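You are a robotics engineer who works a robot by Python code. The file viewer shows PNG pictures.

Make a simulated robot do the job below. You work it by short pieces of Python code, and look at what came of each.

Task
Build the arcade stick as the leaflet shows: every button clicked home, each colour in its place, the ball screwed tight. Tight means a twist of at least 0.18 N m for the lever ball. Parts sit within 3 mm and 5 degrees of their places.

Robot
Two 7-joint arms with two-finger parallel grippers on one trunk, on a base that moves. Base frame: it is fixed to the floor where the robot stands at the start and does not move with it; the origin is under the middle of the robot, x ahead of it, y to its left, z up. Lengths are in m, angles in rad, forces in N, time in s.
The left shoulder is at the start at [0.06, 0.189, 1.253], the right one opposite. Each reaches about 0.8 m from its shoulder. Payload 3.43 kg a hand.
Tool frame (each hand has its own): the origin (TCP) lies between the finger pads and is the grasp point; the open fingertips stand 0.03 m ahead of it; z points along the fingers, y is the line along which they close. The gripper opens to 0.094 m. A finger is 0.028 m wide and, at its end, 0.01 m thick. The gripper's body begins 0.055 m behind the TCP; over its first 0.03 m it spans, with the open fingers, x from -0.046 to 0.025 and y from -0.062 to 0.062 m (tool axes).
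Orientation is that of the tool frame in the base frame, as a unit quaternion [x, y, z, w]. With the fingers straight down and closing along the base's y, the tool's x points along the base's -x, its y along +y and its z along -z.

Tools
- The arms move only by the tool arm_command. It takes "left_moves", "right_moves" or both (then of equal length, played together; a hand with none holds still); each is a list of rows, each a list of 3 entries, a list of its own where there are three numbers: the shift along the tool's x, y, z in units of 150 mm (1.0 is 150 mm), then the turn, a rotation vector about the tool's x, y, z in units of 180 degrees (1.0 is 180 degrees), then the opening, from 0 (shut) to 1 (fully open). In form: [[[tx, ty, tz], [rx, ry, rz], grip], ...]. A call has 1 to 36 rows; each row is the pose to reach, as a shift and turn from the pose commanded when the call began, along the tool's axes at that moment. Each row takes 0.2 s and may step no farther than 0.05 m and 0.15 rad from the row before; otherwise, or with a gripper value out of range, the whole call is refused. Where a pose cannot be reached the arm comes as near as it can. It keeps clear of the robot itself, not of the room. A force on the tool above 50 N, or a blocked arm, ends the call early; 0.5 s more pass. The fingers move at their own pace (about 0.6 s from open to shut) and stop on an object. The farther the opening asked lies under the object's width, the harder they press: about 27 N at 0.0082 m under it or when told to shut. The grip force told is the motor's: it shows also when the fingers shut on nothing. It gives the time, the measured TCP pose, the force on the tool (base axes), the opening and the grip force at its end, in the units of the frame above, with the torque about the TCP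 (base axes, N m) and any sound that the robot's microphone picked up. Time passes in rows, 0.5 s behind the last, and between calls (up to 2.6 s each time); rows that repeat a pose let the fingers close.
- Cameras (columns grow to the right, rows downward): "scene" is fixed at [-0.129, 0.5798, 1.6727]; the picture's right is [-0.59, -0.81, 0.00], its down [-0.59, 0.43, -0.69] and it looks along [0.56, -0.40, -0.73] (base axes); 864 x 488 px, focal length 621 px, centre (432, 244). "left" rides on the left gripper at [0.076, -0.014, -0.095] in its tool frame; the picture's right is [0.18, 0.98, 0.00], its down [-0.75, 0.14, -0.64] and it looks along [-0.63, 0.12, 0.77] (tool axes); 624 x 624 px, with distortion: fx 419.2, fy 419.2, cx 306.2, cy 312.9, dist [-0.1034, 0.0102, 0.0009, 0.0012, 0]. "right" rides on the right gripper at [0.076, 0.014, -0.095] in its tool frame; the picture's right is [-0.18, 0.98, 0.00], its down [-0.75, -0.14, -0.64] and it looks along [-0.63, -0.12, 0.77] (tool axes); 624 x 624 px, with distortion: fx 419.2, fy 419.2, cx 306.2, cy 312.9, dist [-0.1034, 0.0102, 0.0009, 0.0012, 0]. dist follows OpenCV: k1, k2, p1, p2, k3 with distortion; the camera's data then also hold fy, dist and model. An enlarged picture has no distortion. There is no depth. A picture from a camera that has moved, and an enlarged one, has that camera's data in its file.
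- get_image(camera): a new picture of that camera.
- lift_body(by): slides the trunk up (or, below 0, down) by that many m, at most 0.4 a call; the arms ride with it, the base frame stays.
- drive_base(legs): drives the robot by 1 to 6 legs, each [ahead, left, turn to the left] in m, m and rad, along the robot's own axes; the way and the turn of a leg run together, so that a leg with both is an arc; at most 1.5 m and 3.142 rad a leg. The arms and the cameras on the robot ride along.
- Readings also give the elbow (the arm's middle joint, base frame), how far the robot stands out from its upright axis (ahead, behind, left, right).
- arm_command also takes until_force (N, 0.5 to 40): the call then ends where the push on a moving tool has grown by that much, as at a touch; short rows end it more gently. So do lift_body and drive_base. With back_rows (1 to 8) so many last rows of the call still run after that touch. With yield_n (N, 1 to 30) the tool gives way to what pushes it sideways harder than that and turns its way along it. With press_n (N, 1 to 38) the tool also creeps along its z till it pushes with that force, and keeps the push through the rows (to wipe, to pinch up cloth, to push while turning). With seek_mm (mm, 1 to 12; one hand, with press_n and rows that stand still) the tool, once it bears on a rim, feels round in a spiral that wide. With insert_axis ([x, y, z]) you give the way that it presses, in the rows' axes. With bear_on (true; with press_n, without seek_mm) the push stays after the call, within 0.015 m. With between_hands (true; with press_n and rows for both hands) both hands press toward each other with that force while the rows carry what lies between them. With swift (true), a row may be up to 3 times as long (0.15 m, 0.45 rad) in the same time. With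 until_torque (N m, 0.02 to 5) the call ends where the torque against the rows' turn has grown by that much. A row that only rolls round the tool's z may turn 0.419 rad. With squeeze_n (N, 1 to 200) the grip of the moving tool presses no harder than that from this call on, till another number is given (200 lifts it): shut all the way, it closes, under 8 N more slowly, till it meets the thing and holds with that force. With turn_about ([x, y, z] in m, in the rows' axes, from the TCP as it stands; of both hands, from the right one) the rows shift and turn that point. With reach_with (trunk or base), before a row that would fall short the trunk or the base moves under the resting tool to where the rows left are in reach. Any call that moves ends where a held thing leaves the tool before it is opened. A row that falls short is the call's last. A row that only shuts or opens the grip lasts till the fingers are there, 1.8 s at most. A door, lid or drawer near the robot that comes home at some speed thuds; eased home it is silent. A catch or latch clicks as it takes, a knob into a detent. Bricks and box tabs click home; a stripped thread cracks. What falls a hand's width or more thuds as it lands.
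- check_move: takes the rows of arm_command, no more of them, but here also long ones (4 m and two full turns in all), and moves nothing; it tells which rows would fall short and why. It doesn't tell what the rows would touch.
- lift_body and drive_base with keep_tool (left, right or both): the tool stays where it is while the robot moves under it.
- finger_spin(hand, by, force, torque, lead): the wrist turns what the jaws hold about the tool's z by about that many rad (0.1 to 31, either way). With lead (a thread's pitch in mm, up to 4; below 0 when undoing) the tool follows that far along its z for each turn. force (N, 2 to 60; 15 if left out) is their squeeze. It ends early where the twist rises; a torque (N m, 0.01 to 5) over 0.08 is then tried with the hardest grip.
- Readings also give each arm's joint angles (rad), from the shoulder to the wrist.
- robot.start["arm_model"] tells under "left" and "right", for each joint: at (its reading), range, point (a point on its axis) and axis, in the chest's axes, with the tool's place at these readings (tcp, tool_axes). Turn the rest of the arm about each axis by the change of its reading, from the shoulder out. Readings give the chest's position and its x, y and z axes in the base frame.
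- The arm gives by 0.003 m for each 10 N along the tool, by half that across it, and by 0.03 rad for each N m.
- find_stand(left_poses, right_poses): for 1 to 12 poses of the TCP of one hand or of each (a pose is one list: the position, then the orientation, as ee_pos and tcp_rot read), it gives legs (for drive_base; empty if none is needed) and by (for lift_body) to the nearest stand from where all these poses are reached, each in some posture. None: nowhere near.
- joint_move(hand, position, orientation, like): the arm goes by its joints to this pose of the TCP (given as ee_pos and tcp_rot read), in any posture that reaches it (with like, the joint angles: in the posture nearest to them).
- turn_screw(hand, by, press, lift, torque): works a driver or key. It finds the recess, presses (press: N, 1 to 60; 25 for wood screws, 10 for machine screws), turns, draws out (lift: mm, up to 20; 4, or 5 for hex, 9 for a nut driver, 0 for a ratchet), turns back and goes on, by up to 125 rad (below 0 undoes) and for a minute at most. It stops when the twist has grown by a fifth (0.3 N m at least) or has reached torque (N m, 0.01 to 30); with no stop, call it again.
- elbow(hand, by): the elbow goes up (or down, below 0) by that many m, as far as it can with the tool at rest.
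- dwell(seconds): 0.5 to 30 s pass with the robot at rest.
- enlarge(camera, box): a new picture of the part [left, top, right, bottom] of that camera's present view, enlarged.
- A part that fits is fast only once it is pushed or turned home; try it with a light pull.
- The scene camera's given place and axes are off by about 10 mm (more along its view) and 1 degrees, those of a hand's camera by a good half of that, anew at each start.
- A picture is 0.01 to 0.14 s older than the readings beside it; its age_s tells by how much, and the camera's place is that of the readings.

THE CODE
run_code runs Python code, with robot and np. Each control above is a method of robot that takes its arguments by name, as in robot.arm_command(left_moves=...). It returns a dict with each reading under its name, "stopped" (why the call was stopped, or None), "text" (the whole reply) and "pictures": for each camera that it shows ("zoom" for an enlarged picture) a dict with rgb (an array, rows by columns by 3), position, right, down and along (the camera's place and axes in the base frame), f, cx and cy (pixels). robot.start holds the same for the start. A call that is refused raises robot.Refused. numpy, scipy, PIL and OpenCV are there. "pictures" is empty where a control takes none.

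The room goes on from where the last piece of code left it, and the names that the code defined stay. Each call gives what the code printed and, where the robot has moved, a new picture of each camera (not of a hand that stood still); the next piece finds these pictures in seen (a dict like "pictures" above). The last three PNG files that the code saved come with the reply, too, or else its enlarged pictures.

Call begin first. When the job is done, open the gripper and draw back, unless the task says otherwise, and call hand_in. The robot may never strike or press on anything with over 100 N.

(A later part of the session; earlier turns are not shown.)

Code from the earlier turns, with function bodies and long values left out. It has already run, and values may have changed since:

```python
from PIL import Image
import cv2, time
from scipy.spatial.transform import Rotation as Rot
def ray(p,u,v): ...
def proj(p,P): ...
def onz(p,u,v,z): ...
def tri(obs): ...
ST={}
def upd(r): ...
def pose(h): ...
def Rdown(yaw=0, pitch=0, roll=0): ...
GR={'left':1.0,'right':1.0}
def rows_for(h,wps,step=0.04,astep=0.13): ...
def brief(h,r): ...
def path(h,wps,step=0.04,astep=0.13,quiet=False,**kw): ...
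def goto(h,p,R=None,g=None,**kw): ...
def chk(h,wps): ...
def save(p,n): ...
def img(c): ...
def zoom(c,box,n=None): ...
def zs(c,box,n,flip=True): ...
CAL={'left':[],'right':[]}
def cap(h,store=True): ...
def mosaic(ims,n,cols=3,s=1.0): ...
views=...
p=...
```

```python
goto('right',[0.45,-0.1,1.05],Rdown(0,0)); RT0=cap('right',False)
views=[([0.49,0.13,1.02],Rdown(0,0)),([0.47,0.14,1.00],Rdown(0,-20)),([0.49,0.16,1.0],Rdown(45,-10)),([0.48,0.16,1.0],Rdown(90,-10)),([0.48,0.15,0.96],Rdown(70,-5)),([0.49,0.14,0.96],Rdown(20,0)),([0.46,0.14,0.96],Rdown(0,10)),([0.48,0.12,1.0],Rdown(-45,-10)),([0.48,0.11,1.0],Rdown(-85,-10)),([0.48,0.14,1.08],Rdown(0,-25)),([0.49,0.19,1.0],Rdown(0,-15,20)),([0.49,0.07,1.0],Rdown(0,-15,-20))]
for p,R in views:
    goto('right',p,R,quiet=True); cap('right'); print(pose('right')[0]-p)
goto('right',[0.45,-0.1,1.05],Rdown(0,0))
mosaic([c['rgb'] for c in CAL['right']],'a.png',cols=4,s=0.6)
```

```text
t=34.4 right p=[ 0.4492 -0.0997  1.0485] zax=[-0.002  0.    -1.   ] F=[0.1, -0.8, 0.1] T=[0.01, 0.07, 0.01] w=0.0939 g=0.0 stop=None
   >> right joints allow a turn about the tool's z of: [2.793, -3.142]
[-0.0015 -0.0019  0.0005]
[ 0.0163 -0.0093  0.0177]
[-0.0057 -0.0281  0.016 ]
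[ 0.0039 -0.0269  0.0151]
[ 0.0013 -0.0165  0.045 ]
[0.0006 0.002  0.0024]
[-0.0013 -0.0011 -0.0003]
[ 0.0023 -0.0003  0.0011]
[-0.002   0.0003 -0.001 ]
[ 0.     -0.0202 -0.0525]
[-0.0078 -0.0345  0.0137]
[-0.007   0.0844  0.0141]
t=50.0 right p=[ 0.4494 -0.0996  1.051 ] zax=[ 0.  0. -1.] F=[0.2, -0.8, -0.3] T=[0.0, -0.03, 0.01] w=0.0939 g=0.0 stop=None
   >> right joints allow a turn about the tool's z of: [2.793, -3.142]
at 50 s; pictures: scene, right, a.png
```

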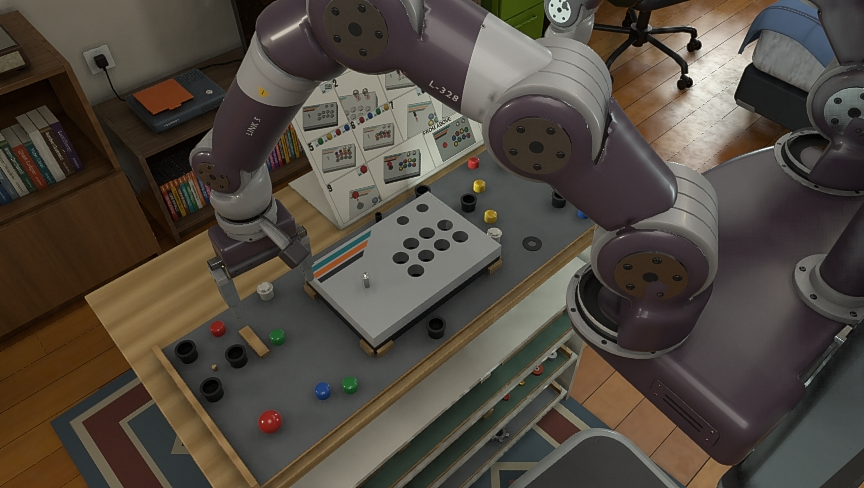

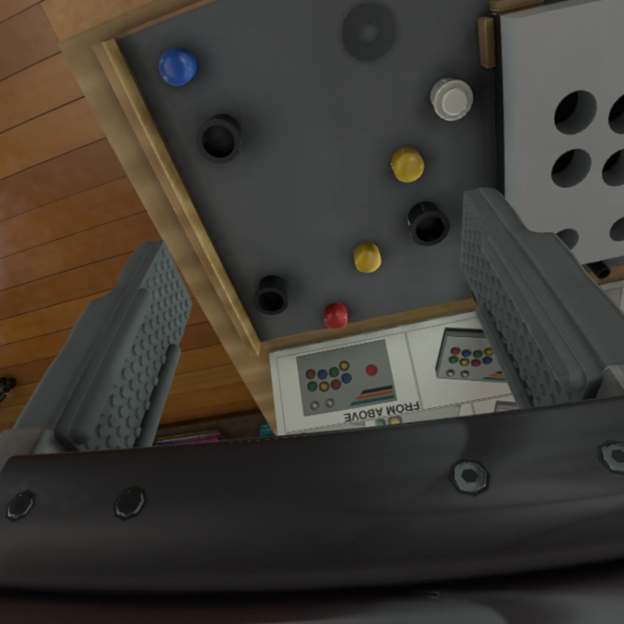

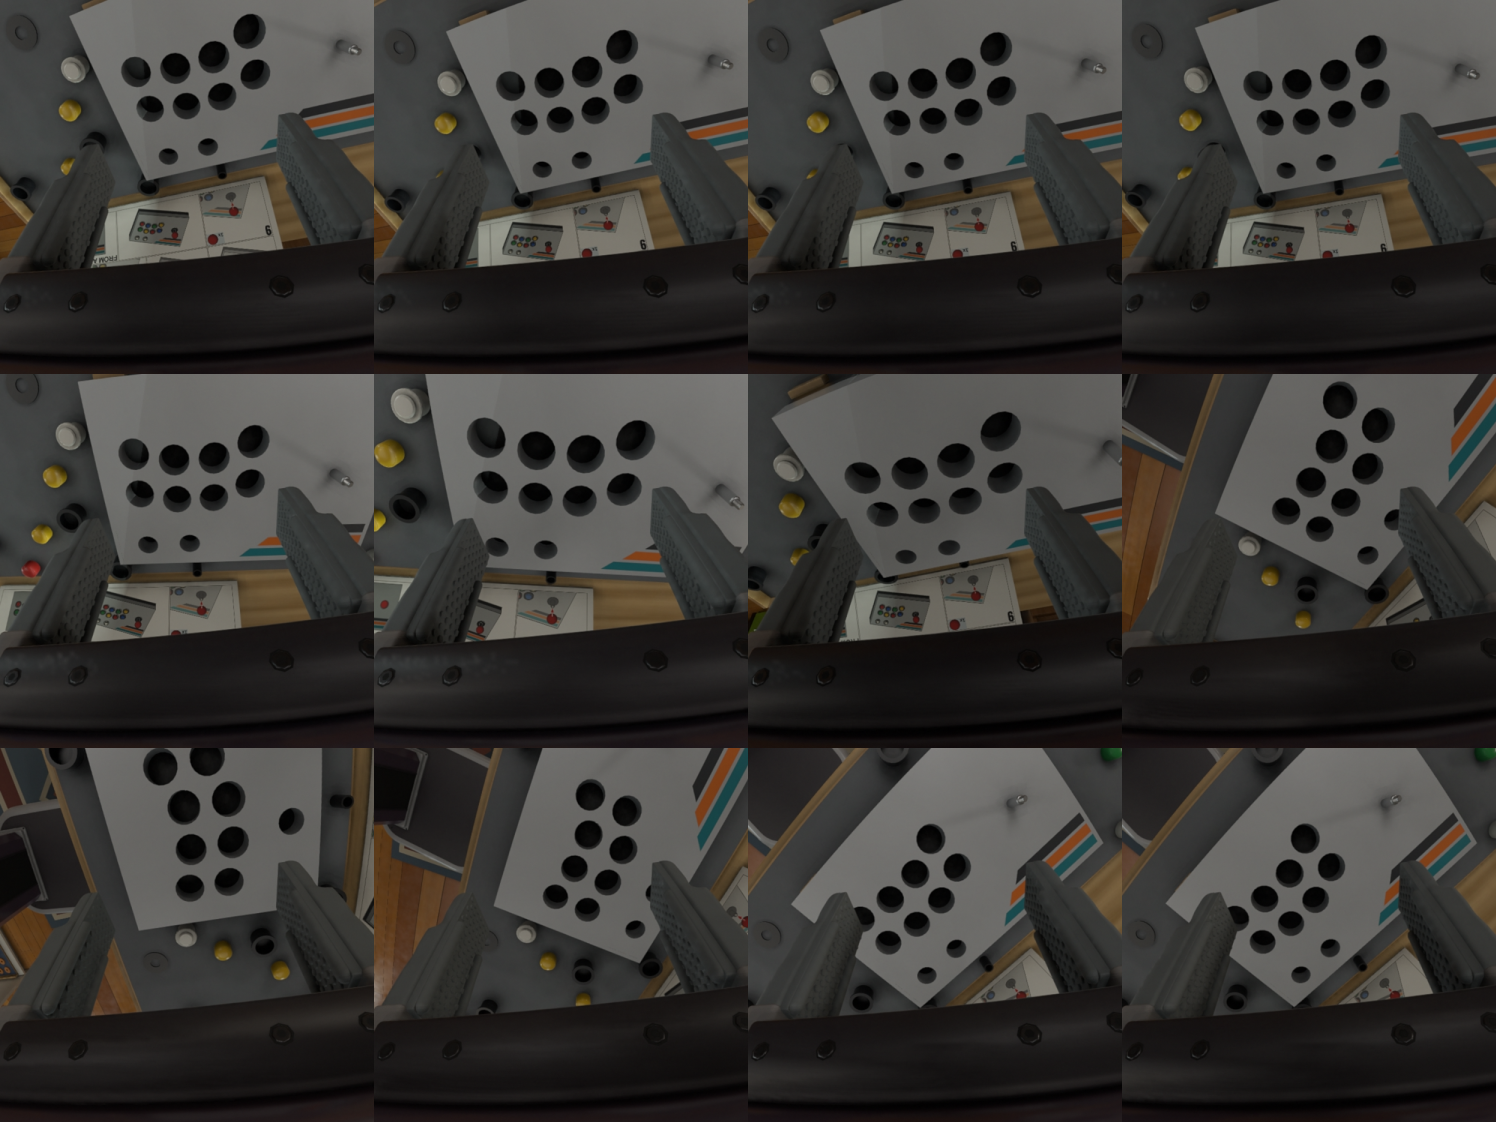

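```python
from scipy.optimize import least_squares
from scipy.ndimage import map_coordinates, gaussian_filter
def path(h,wps,step=0.04,astep=0.13,quiet=False,**kw):
    rows,g=rows_for(h,wps,step,astep)
    assert len(rows)<=36,len(rows)
    r=upd(robot.arm_command(**{h+'_moves':rows},**kw)); GR[h]=g
    err=np.linalg.norm(pose(h)[0]-np.array(wps[-1][0]))
    if not quiet or r['stopped'] or err>0.004 or 'sound' in r['text'] or 'short' in r['text']: brief(h,r)
    return r
DC={'left':np.zeros(6),'right':np.zeros(6),'scene':np.zeros(6)}
def corr(p,d):
    M=np.stack([p['right'],p['down'],p['along']],1).astype(float)
    U,_,Vt=np.linalg.svd(M);M=U@Vt
    q=dict(p); q['position']=np.array(p['position'])+M@d[:3]
    M2=M@Rot.from_rotvec(d[3:6]).as_matrix()
    q['right'],q['down'],q['along']=M2.T
    return q
def rays(p,uv):
    uv=np.asarray(uv,float).reshape(-1,2)
    f=p['f']; fy=p.get('fy',f)
    if p.get('dist') is not None:
        K=np.array([[f,0,p['cx']],[0,fy,p['cy']],[0,0,1.]])
        xy=cv2.undistortPointsIter(uv[:,None],K,np.array(p['dist'],float),None,None,(3,50,1e-9))[:,0]
    else: xy=(uv-[p['cx'],p['cy']])/[f,fy]
    return np.c_[xy,np.ones(len(xy))]
def plane_pts(p,xy1,z):
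    d=xy1@np.stack([p['right'],p['down'],p['along']]);o=np.array(p['position'])
    return o+d*((z-o[2])/d[:,2])[:,None]
c0=CAL['left'][0]
px=[(361,137),(301,153),(240,148),(180,132),(372,67),(307,86),(241,80),(175,62),(256,227),(187,224)]
a=tri([(CAL['left'][0],361,137),(CAL['left'][3],281,797-624),(CAL['left'][5],1612-1248,704-624),(CAL['left'][2],1546-1248,186)]);print(a)
zp=a[0][2]
H=np.array([onz(c0,*q,zp) for q in px]);print(H)
def blobs(p):
    g=cv2.cvtColor(p['rgb'],cv2.COLOR_RGB2GRAY).astype(np.float32)
    g=gaussian_filter(g,0.7)
    bg=cv2.morphologyEx(g,cv2.MORPH_CLOSE,cv2.getStructuringElement(cv2.MORPH_ELLIPSE,(85,85)))
    m=(g<0.85*bg).astype(np.uint8)
    cs,_=cv2.findContours(m,cv2.RETR_LIST,cv2.CHAIN_APPROX_NONE)
    out=[]
    for c in cs:
        if len(c)<60 or len(c)>300: continue
        e=cv2.fitEllipse(c);A=cv2.contourArea(c)
        if abs(A/(np.pi*e[1][0]*e[1][1]/4)-1)>0.02 or e[1][0]/e[1][1]<0.5: continue
        c=c[:,0].astype(float)
        if c.min()<3 or c.max()>620: continue
        ce=np.array(e[0]);pts=[]
        for q in c[::2]:
            n=(q-ce)/np.linalg.norm(q-ce);s=np.arange(-3,3.01,0.25)
            v=map_coordinates(g,[q[1]+s*n[1],q[0]+s*n[0]],order=1)
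            mid=(v[:3].mean()+v[-3:].mean())/2
            if v[-3:].mean()-v[:3].mean()<8: continue
            i=np.where(v<mid)[0][-1]
            if i>=len(s)-1: continue
            t=s[i]+0.25*(mid-v[i])/(v[i+1]-v[i]);pts.append(q+t*n)
        if len(pts)>20: out.append((ce,np.array(pts)))
    return out
OBS=[]
for h in CAL:
    for i,p in enumerate(CAL[h]):
        n=0
        for ce,pts in blobs(p):
            P=onz(p,*ce,zp);d=np.linalg.norm(H-P,axis=1);j=d.argmin()
            if d[j]<0.015: OBS.append((h,i,j,rays(p,pts)));n+=1
        print(h,i,n,end='; ')
def res(x,per=False):
    dc={'left':x[:6],'right':x[6:12]};z=x[12];rb,rs=x[13:15];HH=x[15:35].reshape(10,2)
    pc={(h,i):corr(p,dc[h]) for h in CAL for i,p in enumerate(CAL[h])}
    o=[]
    for h,i,j,xy in OBS:
        P=plane_pts(pc[h,i],xy,z)[:,:2]-HH[j]
        e=(np.linalg.norm(P,axis=1)-(rb if j<8 else rs))*1000
        o.append(e)
    return o if per else np.concatenate(o)
x0=np.r_[np.zeros(12),zp,0.015,0.012,H[:,:2].ravel()]
sol=least_squares(res,x0,loss='soft_l1',f_scale=0.3,x_scale=0.001)
x=sol.x;print('\n',x[:6],x[6:12],x[12:15]);print(x[15:].reshape(10,2));print(np.std(res(x)))
```

```text
(array([0.4932, 0.1949, 0.8692]), [np.float64(0.004091721906948802), np.float64(0.0063433236382720104), np.float64(0.008758275057253703), np.float64(0.0046504316361971896)])
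[[0.4907 0.1981 0.8692]
 [0.5066 0.166  0.8692]
 [0.5101 0.1303 0.8692]
 [0.5066 0.095  0.8692]
 [0.4535 0.1943 0.8692]
 [0.4696 0.1625 0.8692]
 [0.4729 0.127  0.8692]
 [0.4695 0.0914 0.8692]
 [0.5604 0.1457 0.8692]
 [0.5663 0.1004 0.8692]]
left 0 9; left 1 7; left 2 8; left 3 6; left 4 10; left 5 9; left 6 7; left 7 9; left 8 8; left 9 8; left 10 8; left 11 8; right 0 10; Traceback (most recent call last):
  File "code10", line 63, in <module>
    for ce,pts in blobs(p):
                  ~~~~~^^^
  File "code10", line 45, in blobs
    if abs(A/(np.pi*e[1][0]*e[1][1]/4)-1)>0.02 or e[1][0]/e[1][1]<0.5: continue
           ~^^~~~~~~~~~~~~~~~~~~~~~~~~
ZeroDivisionError: float division by zero
at 50 s; pictures: none, as the robot has not moved
```

```python
def blobs(p):
    g=cv2.cvtColor(p['rgb'],cv2.COLOR_RGB2GRAY).astype(np.float32)
    g=gaussian_filter(g,0.7)
    bg=cv2.morphologyEx(g,cv2.MORPH_CLOSE,cv2.getStructuringElement(cv2.MORPH_ELLIPSE,(85,85)))
    m=(g<0.85*bg).astype(np.uint8)
    cs,_=cv2.findContours(m,cv2.RETR_LIST,cv2.CHAIN_APPROX_NONE)
    out=[]
    for c in cs:
        if len(c)<60 or len(c)>300: continue
        e=cv2.fitEllipse(c);A=cv2.contourArea(c)
        if not e[1][0]>5: continue
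        if abs(A/(np.pi*e[1][0]*e[1][1]/4)-1)>0.02 or e[1][0]/e[1][1]<0.5: continue
        c=c[:,0].astype(float)
        if c.min()<3 or c.max()>620: continue
        ce=np.array(e[0]);pts=[]
        for q in c[::2]:
            n=(q-ce)/np.linalg.norm(q-ce);s=np.arange(-3,3.01,0.25)
            v=map_coordinates(g,[q[1]+s*n[1],q[0]+s*n[0]],order=1)
            mid=(v[:3].mean()+v[-3:].mean())/2
            if v[-3:].mean()-v[:3].mean()<8: continue
            i=np.where(v<mid)[0][-1]
            if i>=len(s)-1: continue
            t=s[i]+0.25*(mid-v[i])/(v[i+1]-v[i]);pts.append(q+t*n)
        if len(pts)>20: out.append((ce,np.array(pts)))
    return out
OBS=[]
for h in CAL:
    for i,p in enumerate(CAL[h]):
        n=0
        for ce,pts in blobs(p):
            P=onz(p,*ce,zp);d=np.linalg.norm(H-P,axis=1);j=d.argmin()
            if d[j]<0.017: OBS.append((h,i,j,rays(p,pts)));n+=1
        print(h,i,n,end='; ')
def res(x,per=False):
    dc={'left':x[:6],'right':x[6:12]};z=x[12];rb,rs=x[13:15];HH=x[15:35].reshape(10,2)
    pc={(h,i):corr(p,dc[h]) for h in CAL for i,p in enumerate(CAL[h])}
    o=[]
    for h,i,j,xy in OBS:
        P=plane_pts(pc[h,i],xy,z)[:,:2]-HH[j]
        e=(np.linalg.norm(P,axis=1)-(rb if j<8 else rs))*1000
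        o.append(e)
    return o if per else np.concatenate(o)
x0=np.r_[np.zeros(12),zp,0.015,0.012,H[:,:2].ravel()]
sol=least_squares(res,x0,loss='soft_l1',f_scale=0.3,x_scale=0.001)
x=sol.x;print('\n',x[:6],x[6:12],x[12:15]);print(x[15:].reshape(10,2));print(np.std(res(x)))
def cfit(P):
    A=np.c_[2*P[:,:2],np.ones(len(P))];s=np.linalg.lstsq(A,(P[:,:2]**2).sum(1),rcond=None)[0]
    return s[:2],np.sqrt(s[2]+s[:2]@s[:2])
for h in CAL:
    for i,p in enumerate(CAL[h]):
        pc=corr(p,x[:6] if h=='left' else x[6:12])
        e=np.array([cfit(plane_pts(pc,xy,x[12]))[0]-x[15:].reshape(10,2)[j] for hh,ii,j,xy in OBS if hh==h and ii==i])*1000
        print(h,i,e.mean(0).round(2),e.std(0).round(2))
```

```text
left 0 9; left 1 7; left 2 8; left 3 6; left 4 10; left 5 9; left 6 7; left 7 9; left 8 8; left 9 8; left 10 8; left 11 8; right 0 10; right 1 10; right 2 10; right 3 10; right 4 10; right 5 9; right 6 10; right 7 9; right 8 7; right 9 9; right 10 9; right 11 9; 
 [-0.0089 -0.0002 -0.0044 -0.0032  0.0009  0.0076] [-0.0013 -0.0043  0.0063 -0.0134 -0.0058 -0.0027] [0.8457 0.015  0.012 ]
[[0.4985 0.1952]
 [0.5161 0.1594]
 [0.5197 0.1203]
 [0.5153 0.0805]
 [0.4575 0.1914]
 [0.475  0.1556]
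 [0.4786 0.1165]
 [0.4742 0.0767]
 [0.5749 0.1365]
 [0.5796 0.0866]]
0.7960251819221477
left 0 [-0.08 -0.04] [0.1  0.09]
left 1 [ 0.77 -0.53] [0.03 0.05]
left 2 [-0.47  1.26] [0.05 0.08]
left 3 [ 0.45 -0.14] [0.35 0.16]
left 4 [0.14 0.7 ] [0.11 0.1 ]
left 5 [0.07 0.26] [0.08 0.08]
left 6 [-1.83 -1.23] [0.14 0.09]
left 7 [-0.86 -0.18] [0.14 0.2 ]
left 8 [1.71 2.03] [0.24 0.15]
left 9 [-0.05 -0.34] [0.03 0.04]
left 10 [ 0.16 -0.34] [0.19 0.18]
left 11 [0.   0.46] [0.15 0.08]
right 0 [ 1.26 -0.13] [0.09 0.21]
right 1 [-2.08 -1.06] [0.13 0.27]
right 2 [-0.6   0.07] [0.15 0.18]
right 3 [-0.08  0.31] [0.16 0.15]
right 4 [-0.25 -0.39] [0.13 0.19]
right 5 [ 1.46 -0.35] [0.28 0.12]
right 6 [-0.26  0.53] [0.35 0.13]
right 7 [ 0.13 -0.22] [0.11 0.12]
right 8 [ 0.56 -0.47] [0.14 0.05]
right 9 [0.35 0.01] [0.1  0.08]
right 10 [0.04 0.06] [0.29 0.31]
right 11 [-0.32 -0.33] [0.21 0.17]
at 50 s; pictures: none, as the robot has not moved
```

```python
DC['left']=x[:6].copy();DC['right']=x[6:12].copy();ZP=x[12];HH=x[15:].reshape(10,2).copy()
def holeerr(p,h):
    pc=corr(p,DC[h]);e=[]
    for ce,pts in blobs(p):
        c,r=cfit(plane_pts(pc,rays(p,pts),ZP));d=np.linalg.norm(HH-c,axis=1);j=d.argmin()
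        if d[j]<0.008: e.append(c-HH[j])
    e=np.array(e)*1000
    return e.mean(0).round(2),e.std(0).round(2),len(e)
goto('right',[0.42,-0.2,1.05],Rdown(0,0),quiet=True)
for tp,R in [([0.49,0.15,0.96],Rdown(0,0)),([0.48,0.12,0.95],Rdown(-60,0)),([0.49,0.15,0.96],Rdown(0,0))]:
    goto('left',tp,R)
    for k in range(3):
        p=img('left');print('  ',p['position'],p['along'],p['age_s'],holeerr(p,'left'))
        r=upd(robot.dwell(seconds=0.6));print('     ',ST['time'],ST['left_ee_pos'],ST['left_tcp_rot'],ST['chest position'],ST['robot x, y, heading'])
```

```text
t=54.1 left p=[0.4911 0.1495 0.9607] zax=[ 0.004  0.    -1.   ] F=[0.1, 0.5, -0.4] T=[0.0, 0.03, 0.03] w=0.0937 g=0.1 stop=None
   >> left joints allow a turn about the tool's z of: [3.142, -2.793]
   [0.414  0.1351 1.0556] [ 0.633   0.1227 -0.7644] 0.13 (array([0.11, 1.92]), array([0.07, 0.09]), 8)
      54.7 [0.4911, 0.1495, 0.9607] [-0.003, 1.0, 0.0, 0.002] [0.0027, -0.0004, 1.2677] [-0.0032, -0.0019, -0.001]
   [0.414  0.135  1.0556] [ 0.6331  0.1228 -0.7642] 0.13 (array([-0.26,  0.99]), array([0.08, 0.09]), 8)
      55.3 [0.4911, 0.1495, 0.9607] [-0.003, 1.0, 0.0, 0.002] [0.0027, -0.0004, 1.2677] [-0.0032, -0.0019, -0.001]
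   [0.414  0.135  1.0556] [ 0.6331  0.1228 -0.7642] 0.13 (array([-0.28,  0.96]), array([0.08, 0.09]), 8)
      55.9 [0.4911, 0.1495, 0.9607] [-0.003, 1.0, 0.0, 0.002] [0.0027, -0.0004, 1.2677] [-0.0032, -0.0019, -0.001]
t=58.1 left p=[0.4792 0.12   0.9508] zax=[-0.003  0.002 -1.   ] F=[-0.2, 0.2, 0.3] T=[0.01, 0.01, 0.0] w=0.0937 g=0.1 stop=None
   >> left joints allow a turn about the tool's z of: [2.094, -3.84]
   [0.4291 0.179  1.046 ] [ 0.4135 -0.4882 -0.7686] 0.13 (array([-0.01, -0.02]), array([0.25, 0.37]), 8)
      58.7 [0.4795, 0.1205, 0.9505] [0.5, 0.866, 0.0, -0.002] [0.0026, -0.0005, 1.2677] [-0.0032, -0.0019, -0.001]
   [0.43   0.1785 1.0459] [ 0.4147 -0.4868 -0.7689] 0.129 (array([ 0.53, -0.08]), array([0.15, 0.18]), 8)
      59.3 [0.4795, 0.1205, 0.9506] [0.5, 0.866, 0.0, -0.002] [0.0026, -0.0005, 1.2677] [-0.0032, -0.0019, -0.001]
   [0.4299 0.1785 1.0459] [ 0.4149 -0.4867 -0.7688] 0.129 (array([ 0.41, -0.11]), array([0.15, 0.19]), 8)
      59.9 [0.4795, 0.1205, 0.9506] [0.5, 0.866, 0.0, -0.002] [0.0026, -0.0005, 1.2677] [-0.0032, -0.0019, -0.001]
t=62.8 left p=[0.4889 0.1488 0.9608] zax=[-0.004 -0.004 -1.   ] F=[-0.4, 0.0, -0.8] T=[0.01, 0.03, 0.02] w=0.0937 g=0.1 stop=None
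   >> left joints allow a turn about the tool's z of: [2.967, -2.793]
   [0.413  0.134  1.0557] [ 0.6281  0.1119 -0.7701] 0.129 (array([-0.23, -1.25]), array([0.08, 0.06]), 8)
      63.4 [0.4891, 0.1486, 0.9604] [0.001, 1.0, -0.002, -0.002] [0.0026, -0.0004, 1.2677] [-0.0032, -0.0019, -0.001]
   [0.4131 0.1337 1.0554] [ 0.6281  0.1117 -0.7701] 0.129 (array([-0.08, -1.02]), array([0.1 , 0.09]), 8)
      64.0 [0.4891, 0.1485, 0.9604] [0.001, 1.0, -0.002, -0.002] [0.0026, -0.0004, 1.2677] [-0.0032, -0.0019, -0.001]
   [0.4132 0.1337 1.0554] [ 0.628   0.1117 -0.7702] 0.128 (array([-0.02, -1.03]), array([0.1 , 0.09]), 8)
      64.6 [0.4891, 0.1486, 0.9604] [0.001, 1.0, -0.002, -0.002] [0.0027, -0.0004, 1.2677] [-0.0032, -0.0019, -0.001]
at 65 s; pictures: scene, right, left
```

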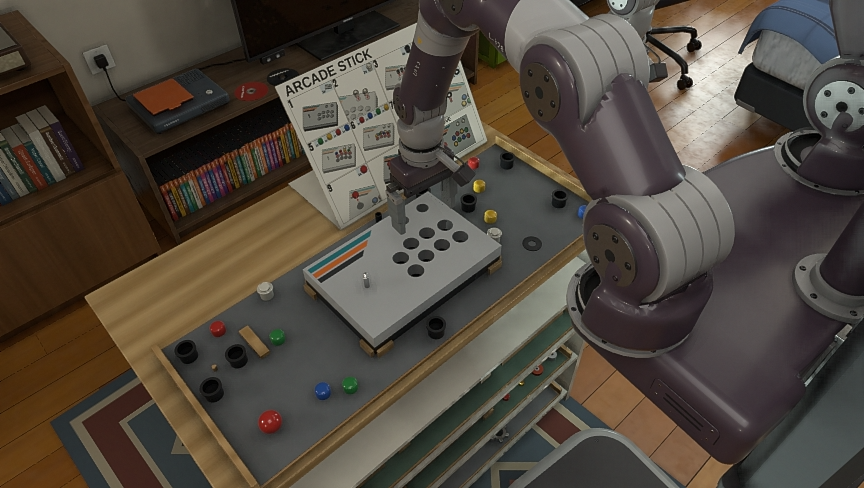

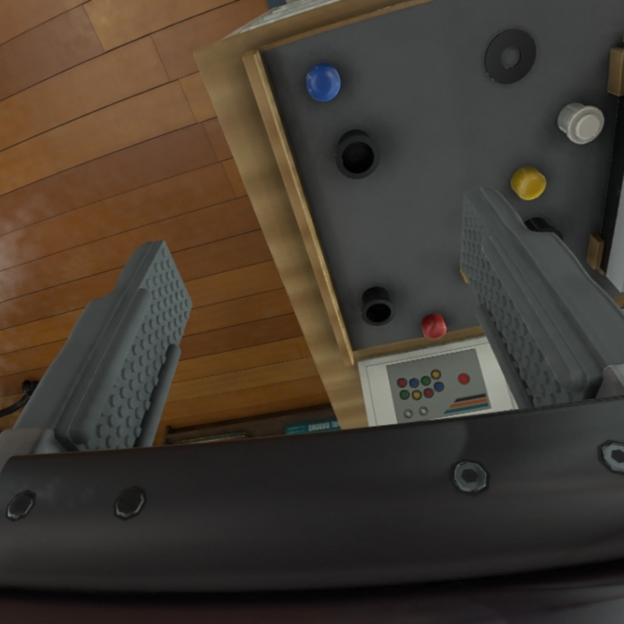

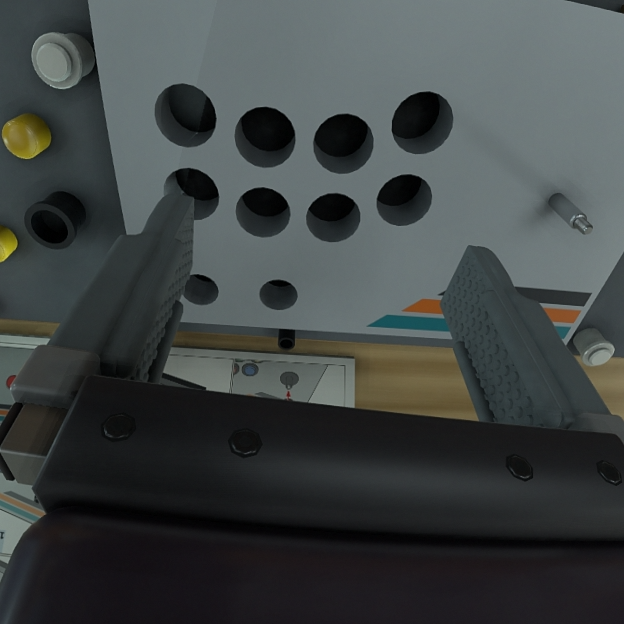

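```python
def look(h,dw=0.5):
    if dw: upd(robot.dwell(seconds=dw))
    p=corr(img(h),DC[h]); p['ee']=pose(h); p['h']=h
    return p
def zoomc(h,box,n=None,gam=0.75):
    p=corr(zoom(h,box),DC[h]); p['ee']=pose(h); p['h']=h
    if n: Image.fromarray((255*(p['rgb']/255.)**gam).astype(np.uint8)).save(n)
    return p
def zoomat(h,P,half=60,n=None,ref=None):
    ref=ref or look(h,0)
    u,v=proj(ref,P)[0]; u=np.clip(u,half,624-half); v=np.clip(v,half,624-half)
    return zoomc(h,[u-half,v-half,u+half,v+half],n)
SL=[]
path('left',[([0.49,0.25,1.0],Rdown(0,0)),([0.50,0.48,0.97],Rdown(0,-5))]);SL.append(look('left'))
zoomc('left',[200,60,480,340],'b.png')
goto('left',[0.36,0.47,0.95],Rdown(0,-5));SL.append(look('left'))
goto('left',[0.47,0.52,0.97],Rdown(70,-5));SL.append(look('left'))
goto('left',[0.47,0.42,0.97],Rdown(-60,-5));SL.append(look('left'))
mosaic([c['rgb'] for c in SL],'a.png',cols=2)
```

```text
t=67.7 left p=[0.5011 0.4788 0.971 ] zax=[-0.086 -0.    -0.996] F=[-0.2, -0.6, -0.6] T=[-0.01, 0.02, 0.01] w=0.0937 g=0.1 stop=None
   >> left joints allow a turn about the tool's z of: [2.443, -3.491]
t=69.5 left p=[0.3582 0.4702 0.9468] zax=[-0.08   0.002 -0.997] F=[-1.0, 0.0, 0.1] T=[-0.01, 0.01, -0.02] w=0.0937 g=0.1 stop=None
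   >> left joints allow a turn about the tool's z of: [2.269, -3.491]
t=72.4 left p=[0.4725 0.5216 0.9712] zax=[-0.036 -0.084 -0.996] F=[-0.5, -0.5, -0.1] T=[0.0, -0.01, 0.03] w=0.0937 g=0.0 stop=None
   >> left joints allow a turn about the tool's z of: [3.491, -2.443]
t=76.9 left p=[0.4686 0.4188 0.9703] zax=[-0.046  0.08  -0.996] F=[-0.8, 0.9, 0.4] T=[0.0, 0.01, 0.03] w=0.0937 g=0.0 stop=None
   >> left joints allow a turn about the tool's z of: [1.571, -4.363]
at 77 s; pictures: scene, left, b.png, a.png
```

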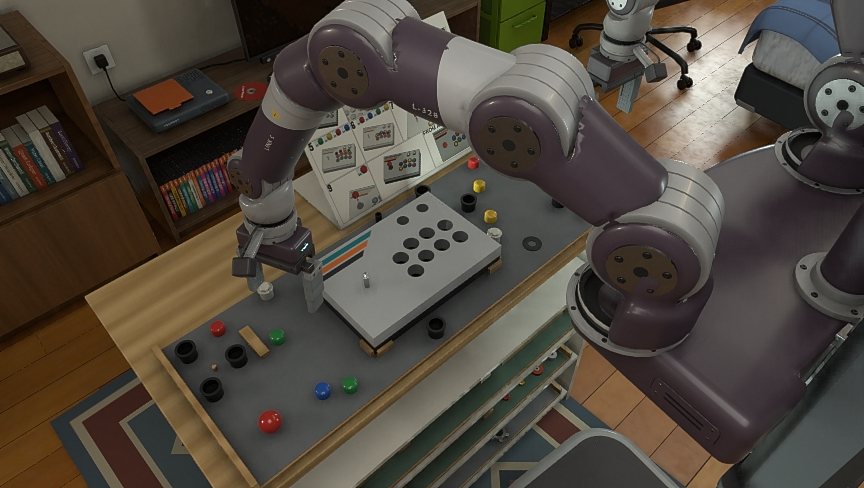

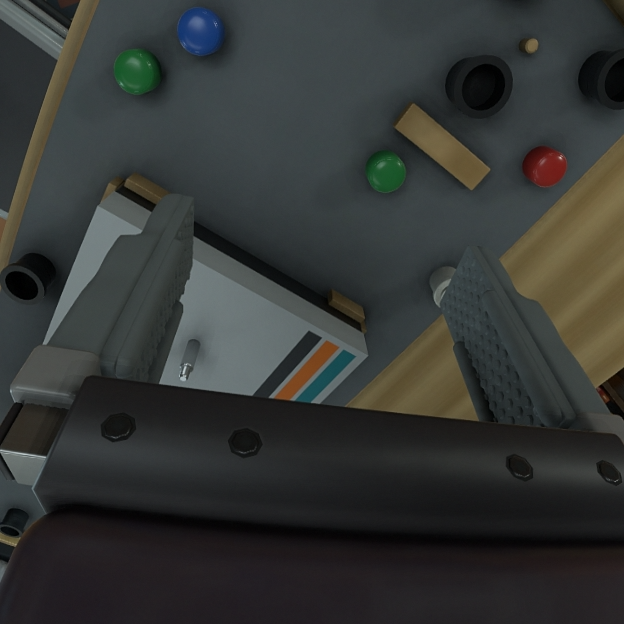

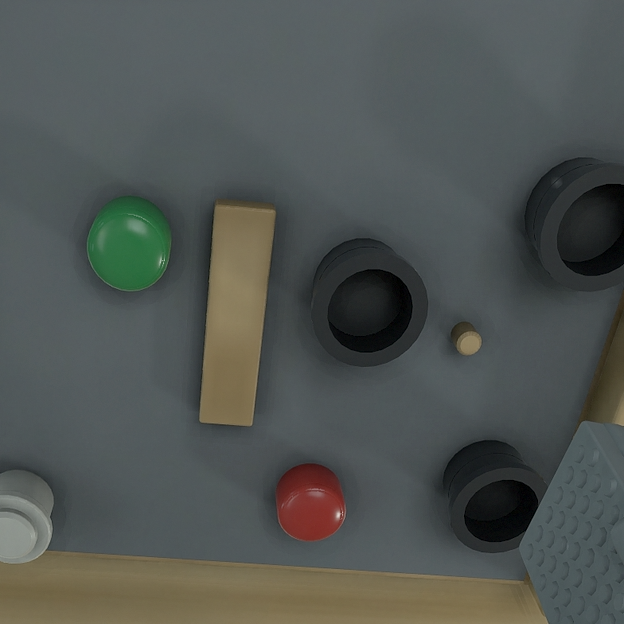

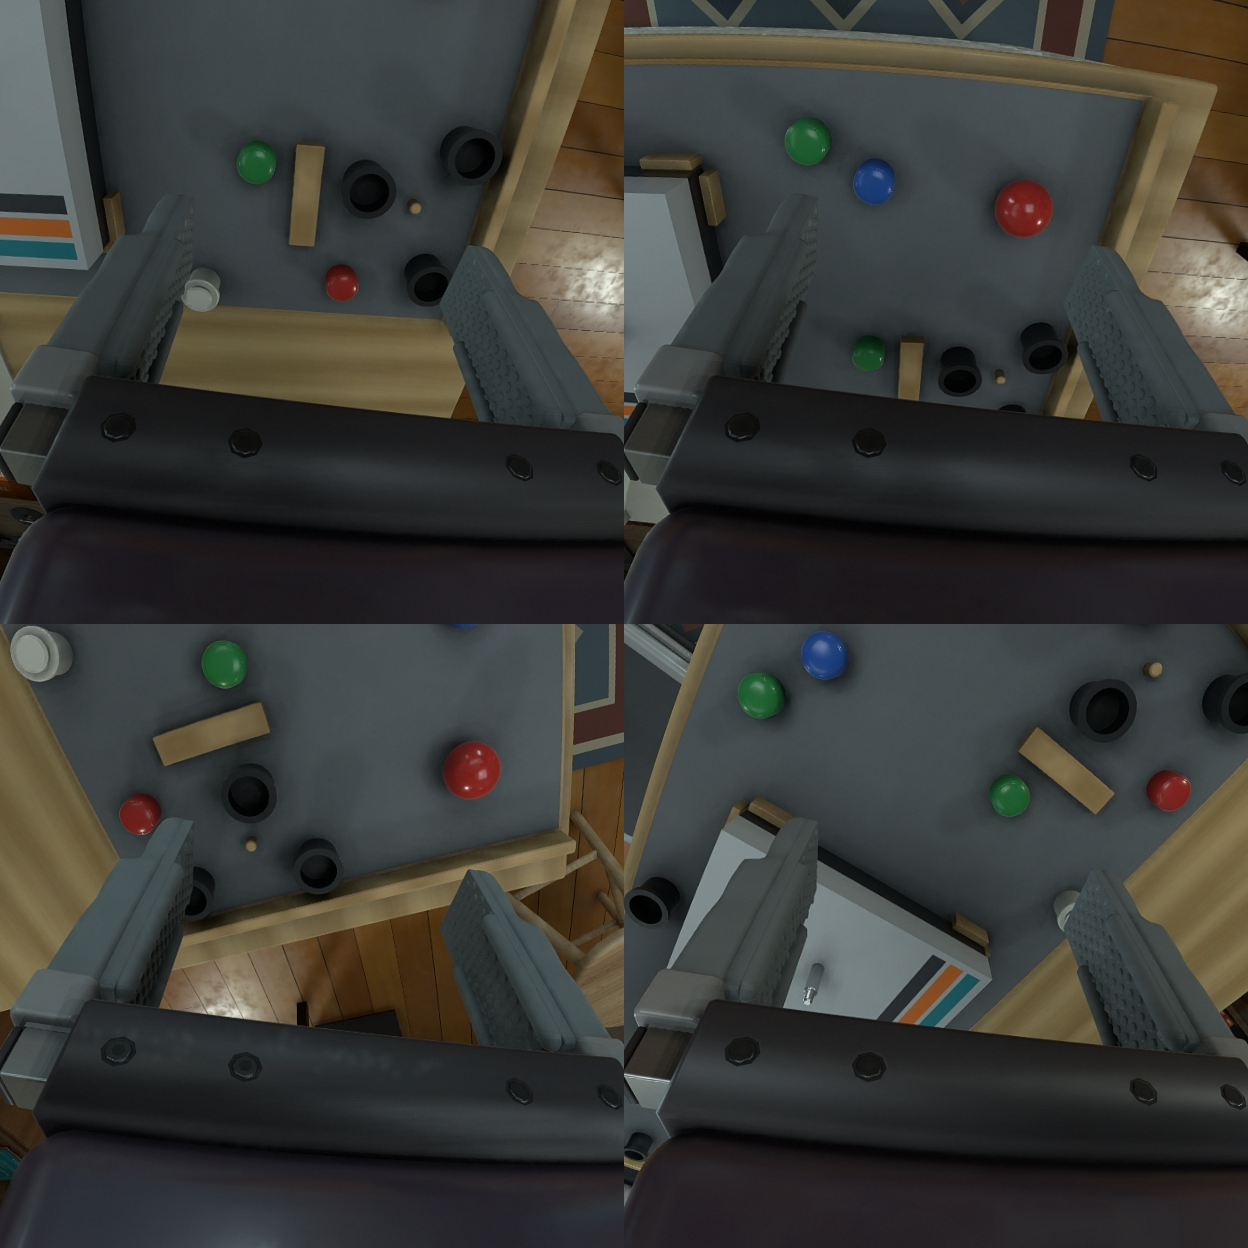

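```python
def T(S,*o):
    P,e=tri([(S[i],u,v) for i,u,v in o]); return P,np.round(np.array(e)*1000,1)
print('green',*T(SL,(0,256,162),(1,245,352),(2,224,39),(3,386,172)))
print('red',*T(SL,(0,341,283),(2,140,190),(3,545,167)))
print('white',*T(SL,(0,200,295),(2,33,28)))
print('A',*T(SL,(0,368,190),(1,336,377),(2,249,172),(3,483,87)))
print('B',*T(SL,(0,474,157),(1,420,353),(2,318,247)))
print('peg',*T(SL,(0,416,208),(1,376,380),(2,251,222),(3,531,46)))
print('ball',*T(SL,(1,400,208),(2,472,146)))
print('green2',*T(SL,(1,183,141),(3,137,71)))
print('blue',*T(SL,(1,250,181),(3,200,31)))
print('bar',*T(SL,(0,290,244),(2,153,114),(3,473,190)))
print('matcorner',*T(SL,(1,521,97),(2,561,206)))
print('panelcorner',*T(SL,(0,85,268),(3,367,355)))
goto('left',[0.42,0.45,1.0],Rdown(0,0),quiet=True)
SR=[]
goto('right',[0.50,-0.11,0.97],Rdown(0,0));SR.append(look('right'))
goto('right',[0.38,-0.08,0.95],Rdown(0,0));SR.append(look('right'))
goto('right',[0.50,-0.07,0.97],Rdown(55,0));SR.append(look('right'))
goto('right',[0.51,-0.08,0.97],Rdown(-70,0));SR.append(look('right'))
mosaic([c['rgb'] for c in SR],'a.png',cols=2)
```

```text
green [0.5096 0.4438 0.8029] [0.4 0.4 0.5 0.5]
red [0.5888 0.5182 0.8022] [0.2 0.1 0.1]
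white [0.6116 0.4139 0.8112] [0.6 0.6]
A [0.511  0.5163 0.8179] [0.9 0.7 0.7 0.5]
B [0.4777 0.5745 0.8177] [0.8 1.2 0.7]
peg [0.5195 0.553  0.8071] [0.8 0.9 0.7 0.9]
ball [0.3724 0.526  0.8115] [0.2 0.2]
green2 [0.355  0.3949 0.8068] [0.9 0.9]
blue [0.3725 0.4348 0.8069] [0.7 0.7]
bar [0.563  0.4745 0.8032] [0.4 0.5 0.3]
matcorner [0.2982 0.5827 0.7959] [1.1 1.1]
panelcorner [0.5854 0.3424 0.8369] [0.5 0.5]
t=81.0 right p=[ 0.4989 -0.1116  0.9706] zax=[-0.002 -0.004 -1.   ] F=[0.5, 1.0, 0.1] T=[-0.01, -0.07, 0.02] w=0.0939 g=0.2 stop=None
   >> right joints allow a turn about the tool's z of: [2.793, -3.142]
t=82.8 right p=[ 0.3808 -0.0793  0.9514] zax=[ 0.    -0.002 -1.   ] F=[0.7, 0.3, -0.4] T=[-0.01, 0.0, 0.06] w=0.0939 g=0.1 stop=None
   >> right joints allow a turn about the tool's z of: [2.618, -3.316]
t=85.3 right p=[ 0.4997 -0.0703  0.9696] zax=[-0.005  0.009 -1.   ] F=[0.5, -0.7, -0.2] T=[0.02, 0.02, 0.01] w=0.0939 g=0.0 stop=None
   >> right joints allow a turn about the tool's z of: [3.665, -2.269]
t=89.6 right p=[ 0.5112 -0.0794  0.9709] zax=[ 0.002 -0.004 -1.   ] F=[-0.1, 0.4, 0.4] T=[0.02, 0.01, -0.01] w=0.0939 g=0.1 stop=None
   >> right joints allow a turn about the tool's z of: [1.571, -4.363]
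at 90 s; pictures: scene, right, left, a.png
```

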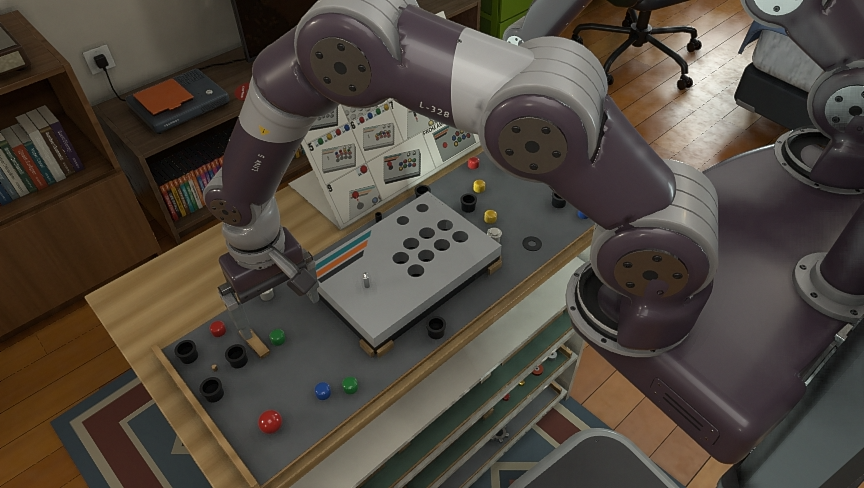

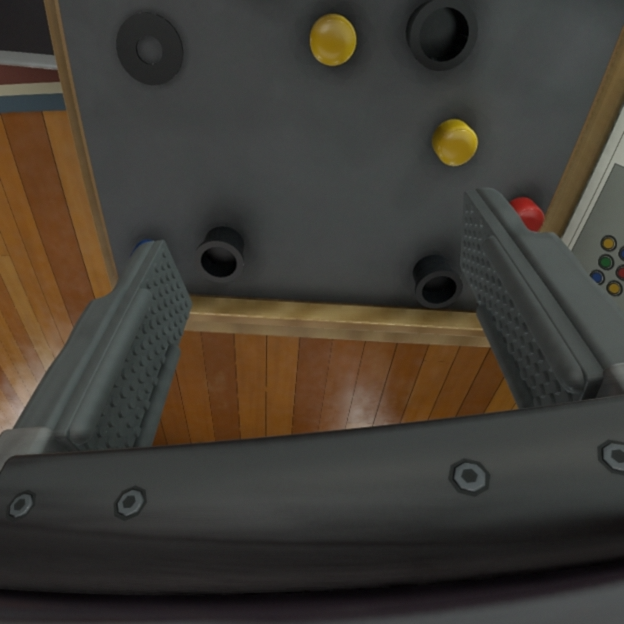

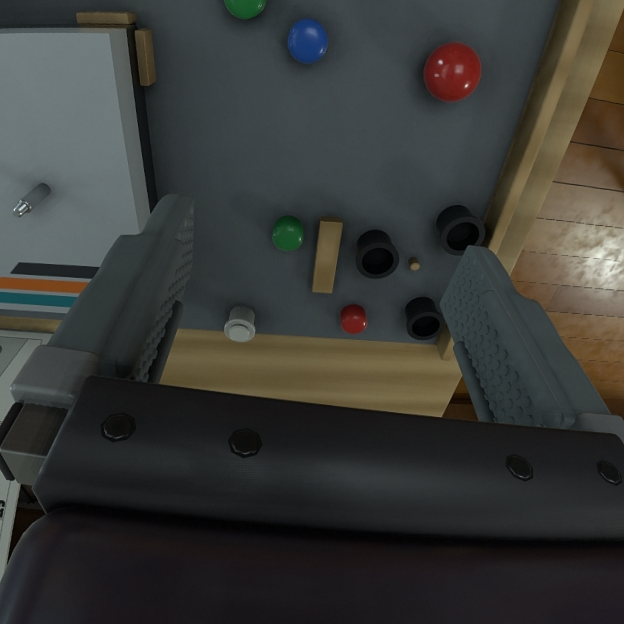

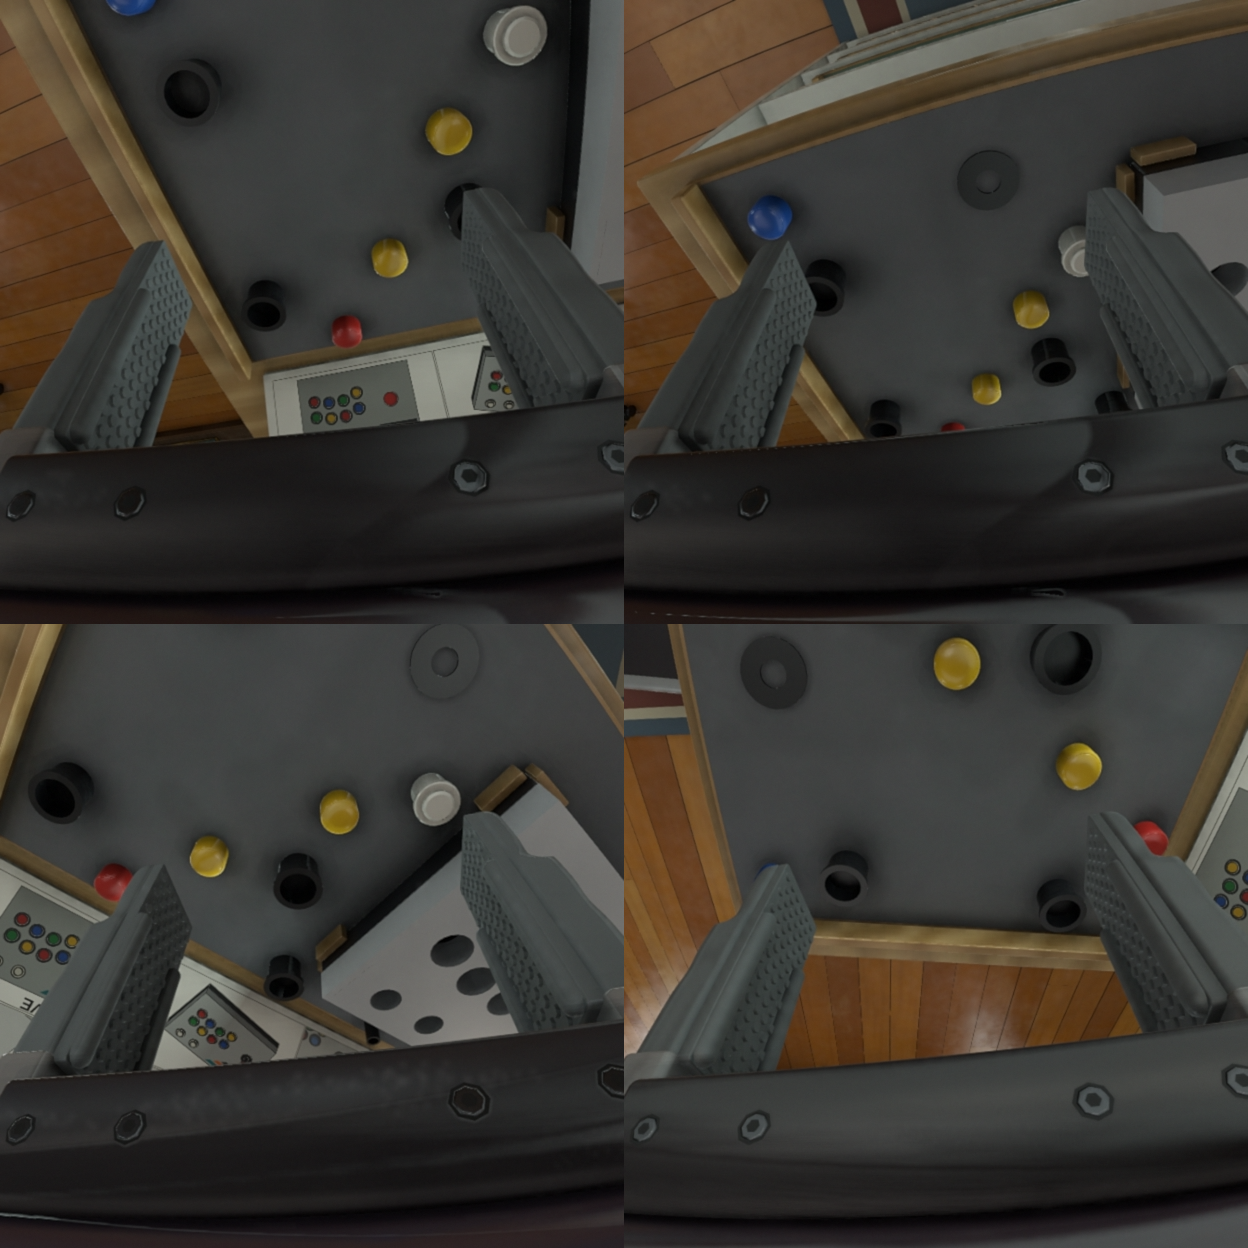

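```python
print('washer',*T(SR,(1,364,180),(2,445,37),(3,149,48)))
print('white',*T(SR,(0,521,36),(2,437,179)))
print('y1',*T(SR,(0,449,131),(1,407,309),(2,339,188),(3,333,40)))
print('y2',*T(SR,(0,390,258),(1,362,388),(2,209,233),(3,454,143)))
print('red',*T(SR,(0,347,331),(2,114,259),(3,524,215)))
print('D',*T(SR,(0,187,94),(1,196,293),(3,220,260)))
print('E',*T(SR,(0,264,312),(1,260,422),(2,57,173),(3,438,288)))
print('F',*T(SR,(1,430,368),(2,298,261),(3,442,34)))
print('blue',tri([(SR[1],145,217),(corr(RT0,DC['right']),178,66)]))
CL=[corr(c,DC['left']) for c in CAL['left']]
print('G',tri([(SR[2],284,362),(CL[4],945-624,1017-624),(corr(CAL['right'][0],DC['right']),149/0.6,187/0.6)]))
print('Hf',*T(CL,(1,1031-624,72),(2,1741-1248,87),(3,461,859-624)))
print('sleeve',*T(CL,(0,268,282),(3,66,686-624),(4,1051-624,955-624),(5,1783-1248,816-624)))
print('shaft top',*T(CL,(0,513,154),(2,1649-1248,290),(3,289,942-624),(4,1163-624,674-624)))
print('shaft foot',*T(CL,(0,495,138),(2,1638-1248,271),(3,288,921-624),(4,1135-624,676-624)))
print('corner',*T(CL,(1,1189-624,143),(2,1790-1248,250),(3,399,993-624)))
print('corner',*T(CL,(1,714-624,100),(4,733-624,826-624),(5,1440-1248,933-624)))
goto('right',[0.42,-0.04,0.90],Rdown(25,10))
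p=look('right')
zoomat('right',[0.48,0.0,0.805],70,'a.png',p)
zoomat('right',[0.54,-0.03,0.805],90,'b.png',p)
```

```text
washer [ 0.4136 -0.0527  0.7932] [1.6 1.7 1.3]
white [ 0.4635 -0.0022  0.8246] [0.4 0.4]
y1 [ 0.5143 -0.0322  0.803 ] [0.4 1.1 1.6 1.5]
y2 [ 0.598  -0.0734  0.8042] [0.4 1.6 1.2 0.9]
red [ 0.6677 -0.1118  0.7998] [0.7 0.8 0.4]
D [ 0.4641 -0.1759  0.8141] [0.9 0.7 0.4]
E [ 0.623  -0.1724  0.8129] [1.  1.9 1.9 1.9]
F [ 0.5668 -0.0181  0.8168] [0.9 1.4 1.1]
blue (array([ 0.4059, -0.1901,  0.8079]), [np.float64(0.000749270895217884), np.float64(0.0007492708952178127)])
G (array([0.6444, 0.0409, 0.8202]), [np.float64(0.0004904194437759252), np.float64(0.0011924056540677053), np.float64(0.0007150527088583006)])
Hf [0.3595 0.2216 0.8176] [0.3 0.4 0.5]
sleeve [0.6415 0.1511 0.8199] [0.7 0.6 0.8 0.9]
shaft top [0.4804 0.28   0.8766] [0.4 1.7 2.2 1.1]
shaft foot [0.4809 0.281  0.8448] [0.4 1.6 1.6 0.6]
corner [0.3843 0.3282 0.8492] [0.5 1.8 1.2]
corner [0.4118 0.0317 0.8469] [0.8 1.  0.5]
t=93.1 right p=[ 0.4207 -0.0404  0.9007] zax=[ 0.152  0.071 -0.986] F=[-0.2, 0.1, 0.6] T=[0.03, 0.02, -0.01] w=0.0939 g=0.1 stop=None
   >> right joints allow a turn about the tool's z of: [2.967, -5.76]
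at 94 s; pictures: scene, right, a.png, b.png
```

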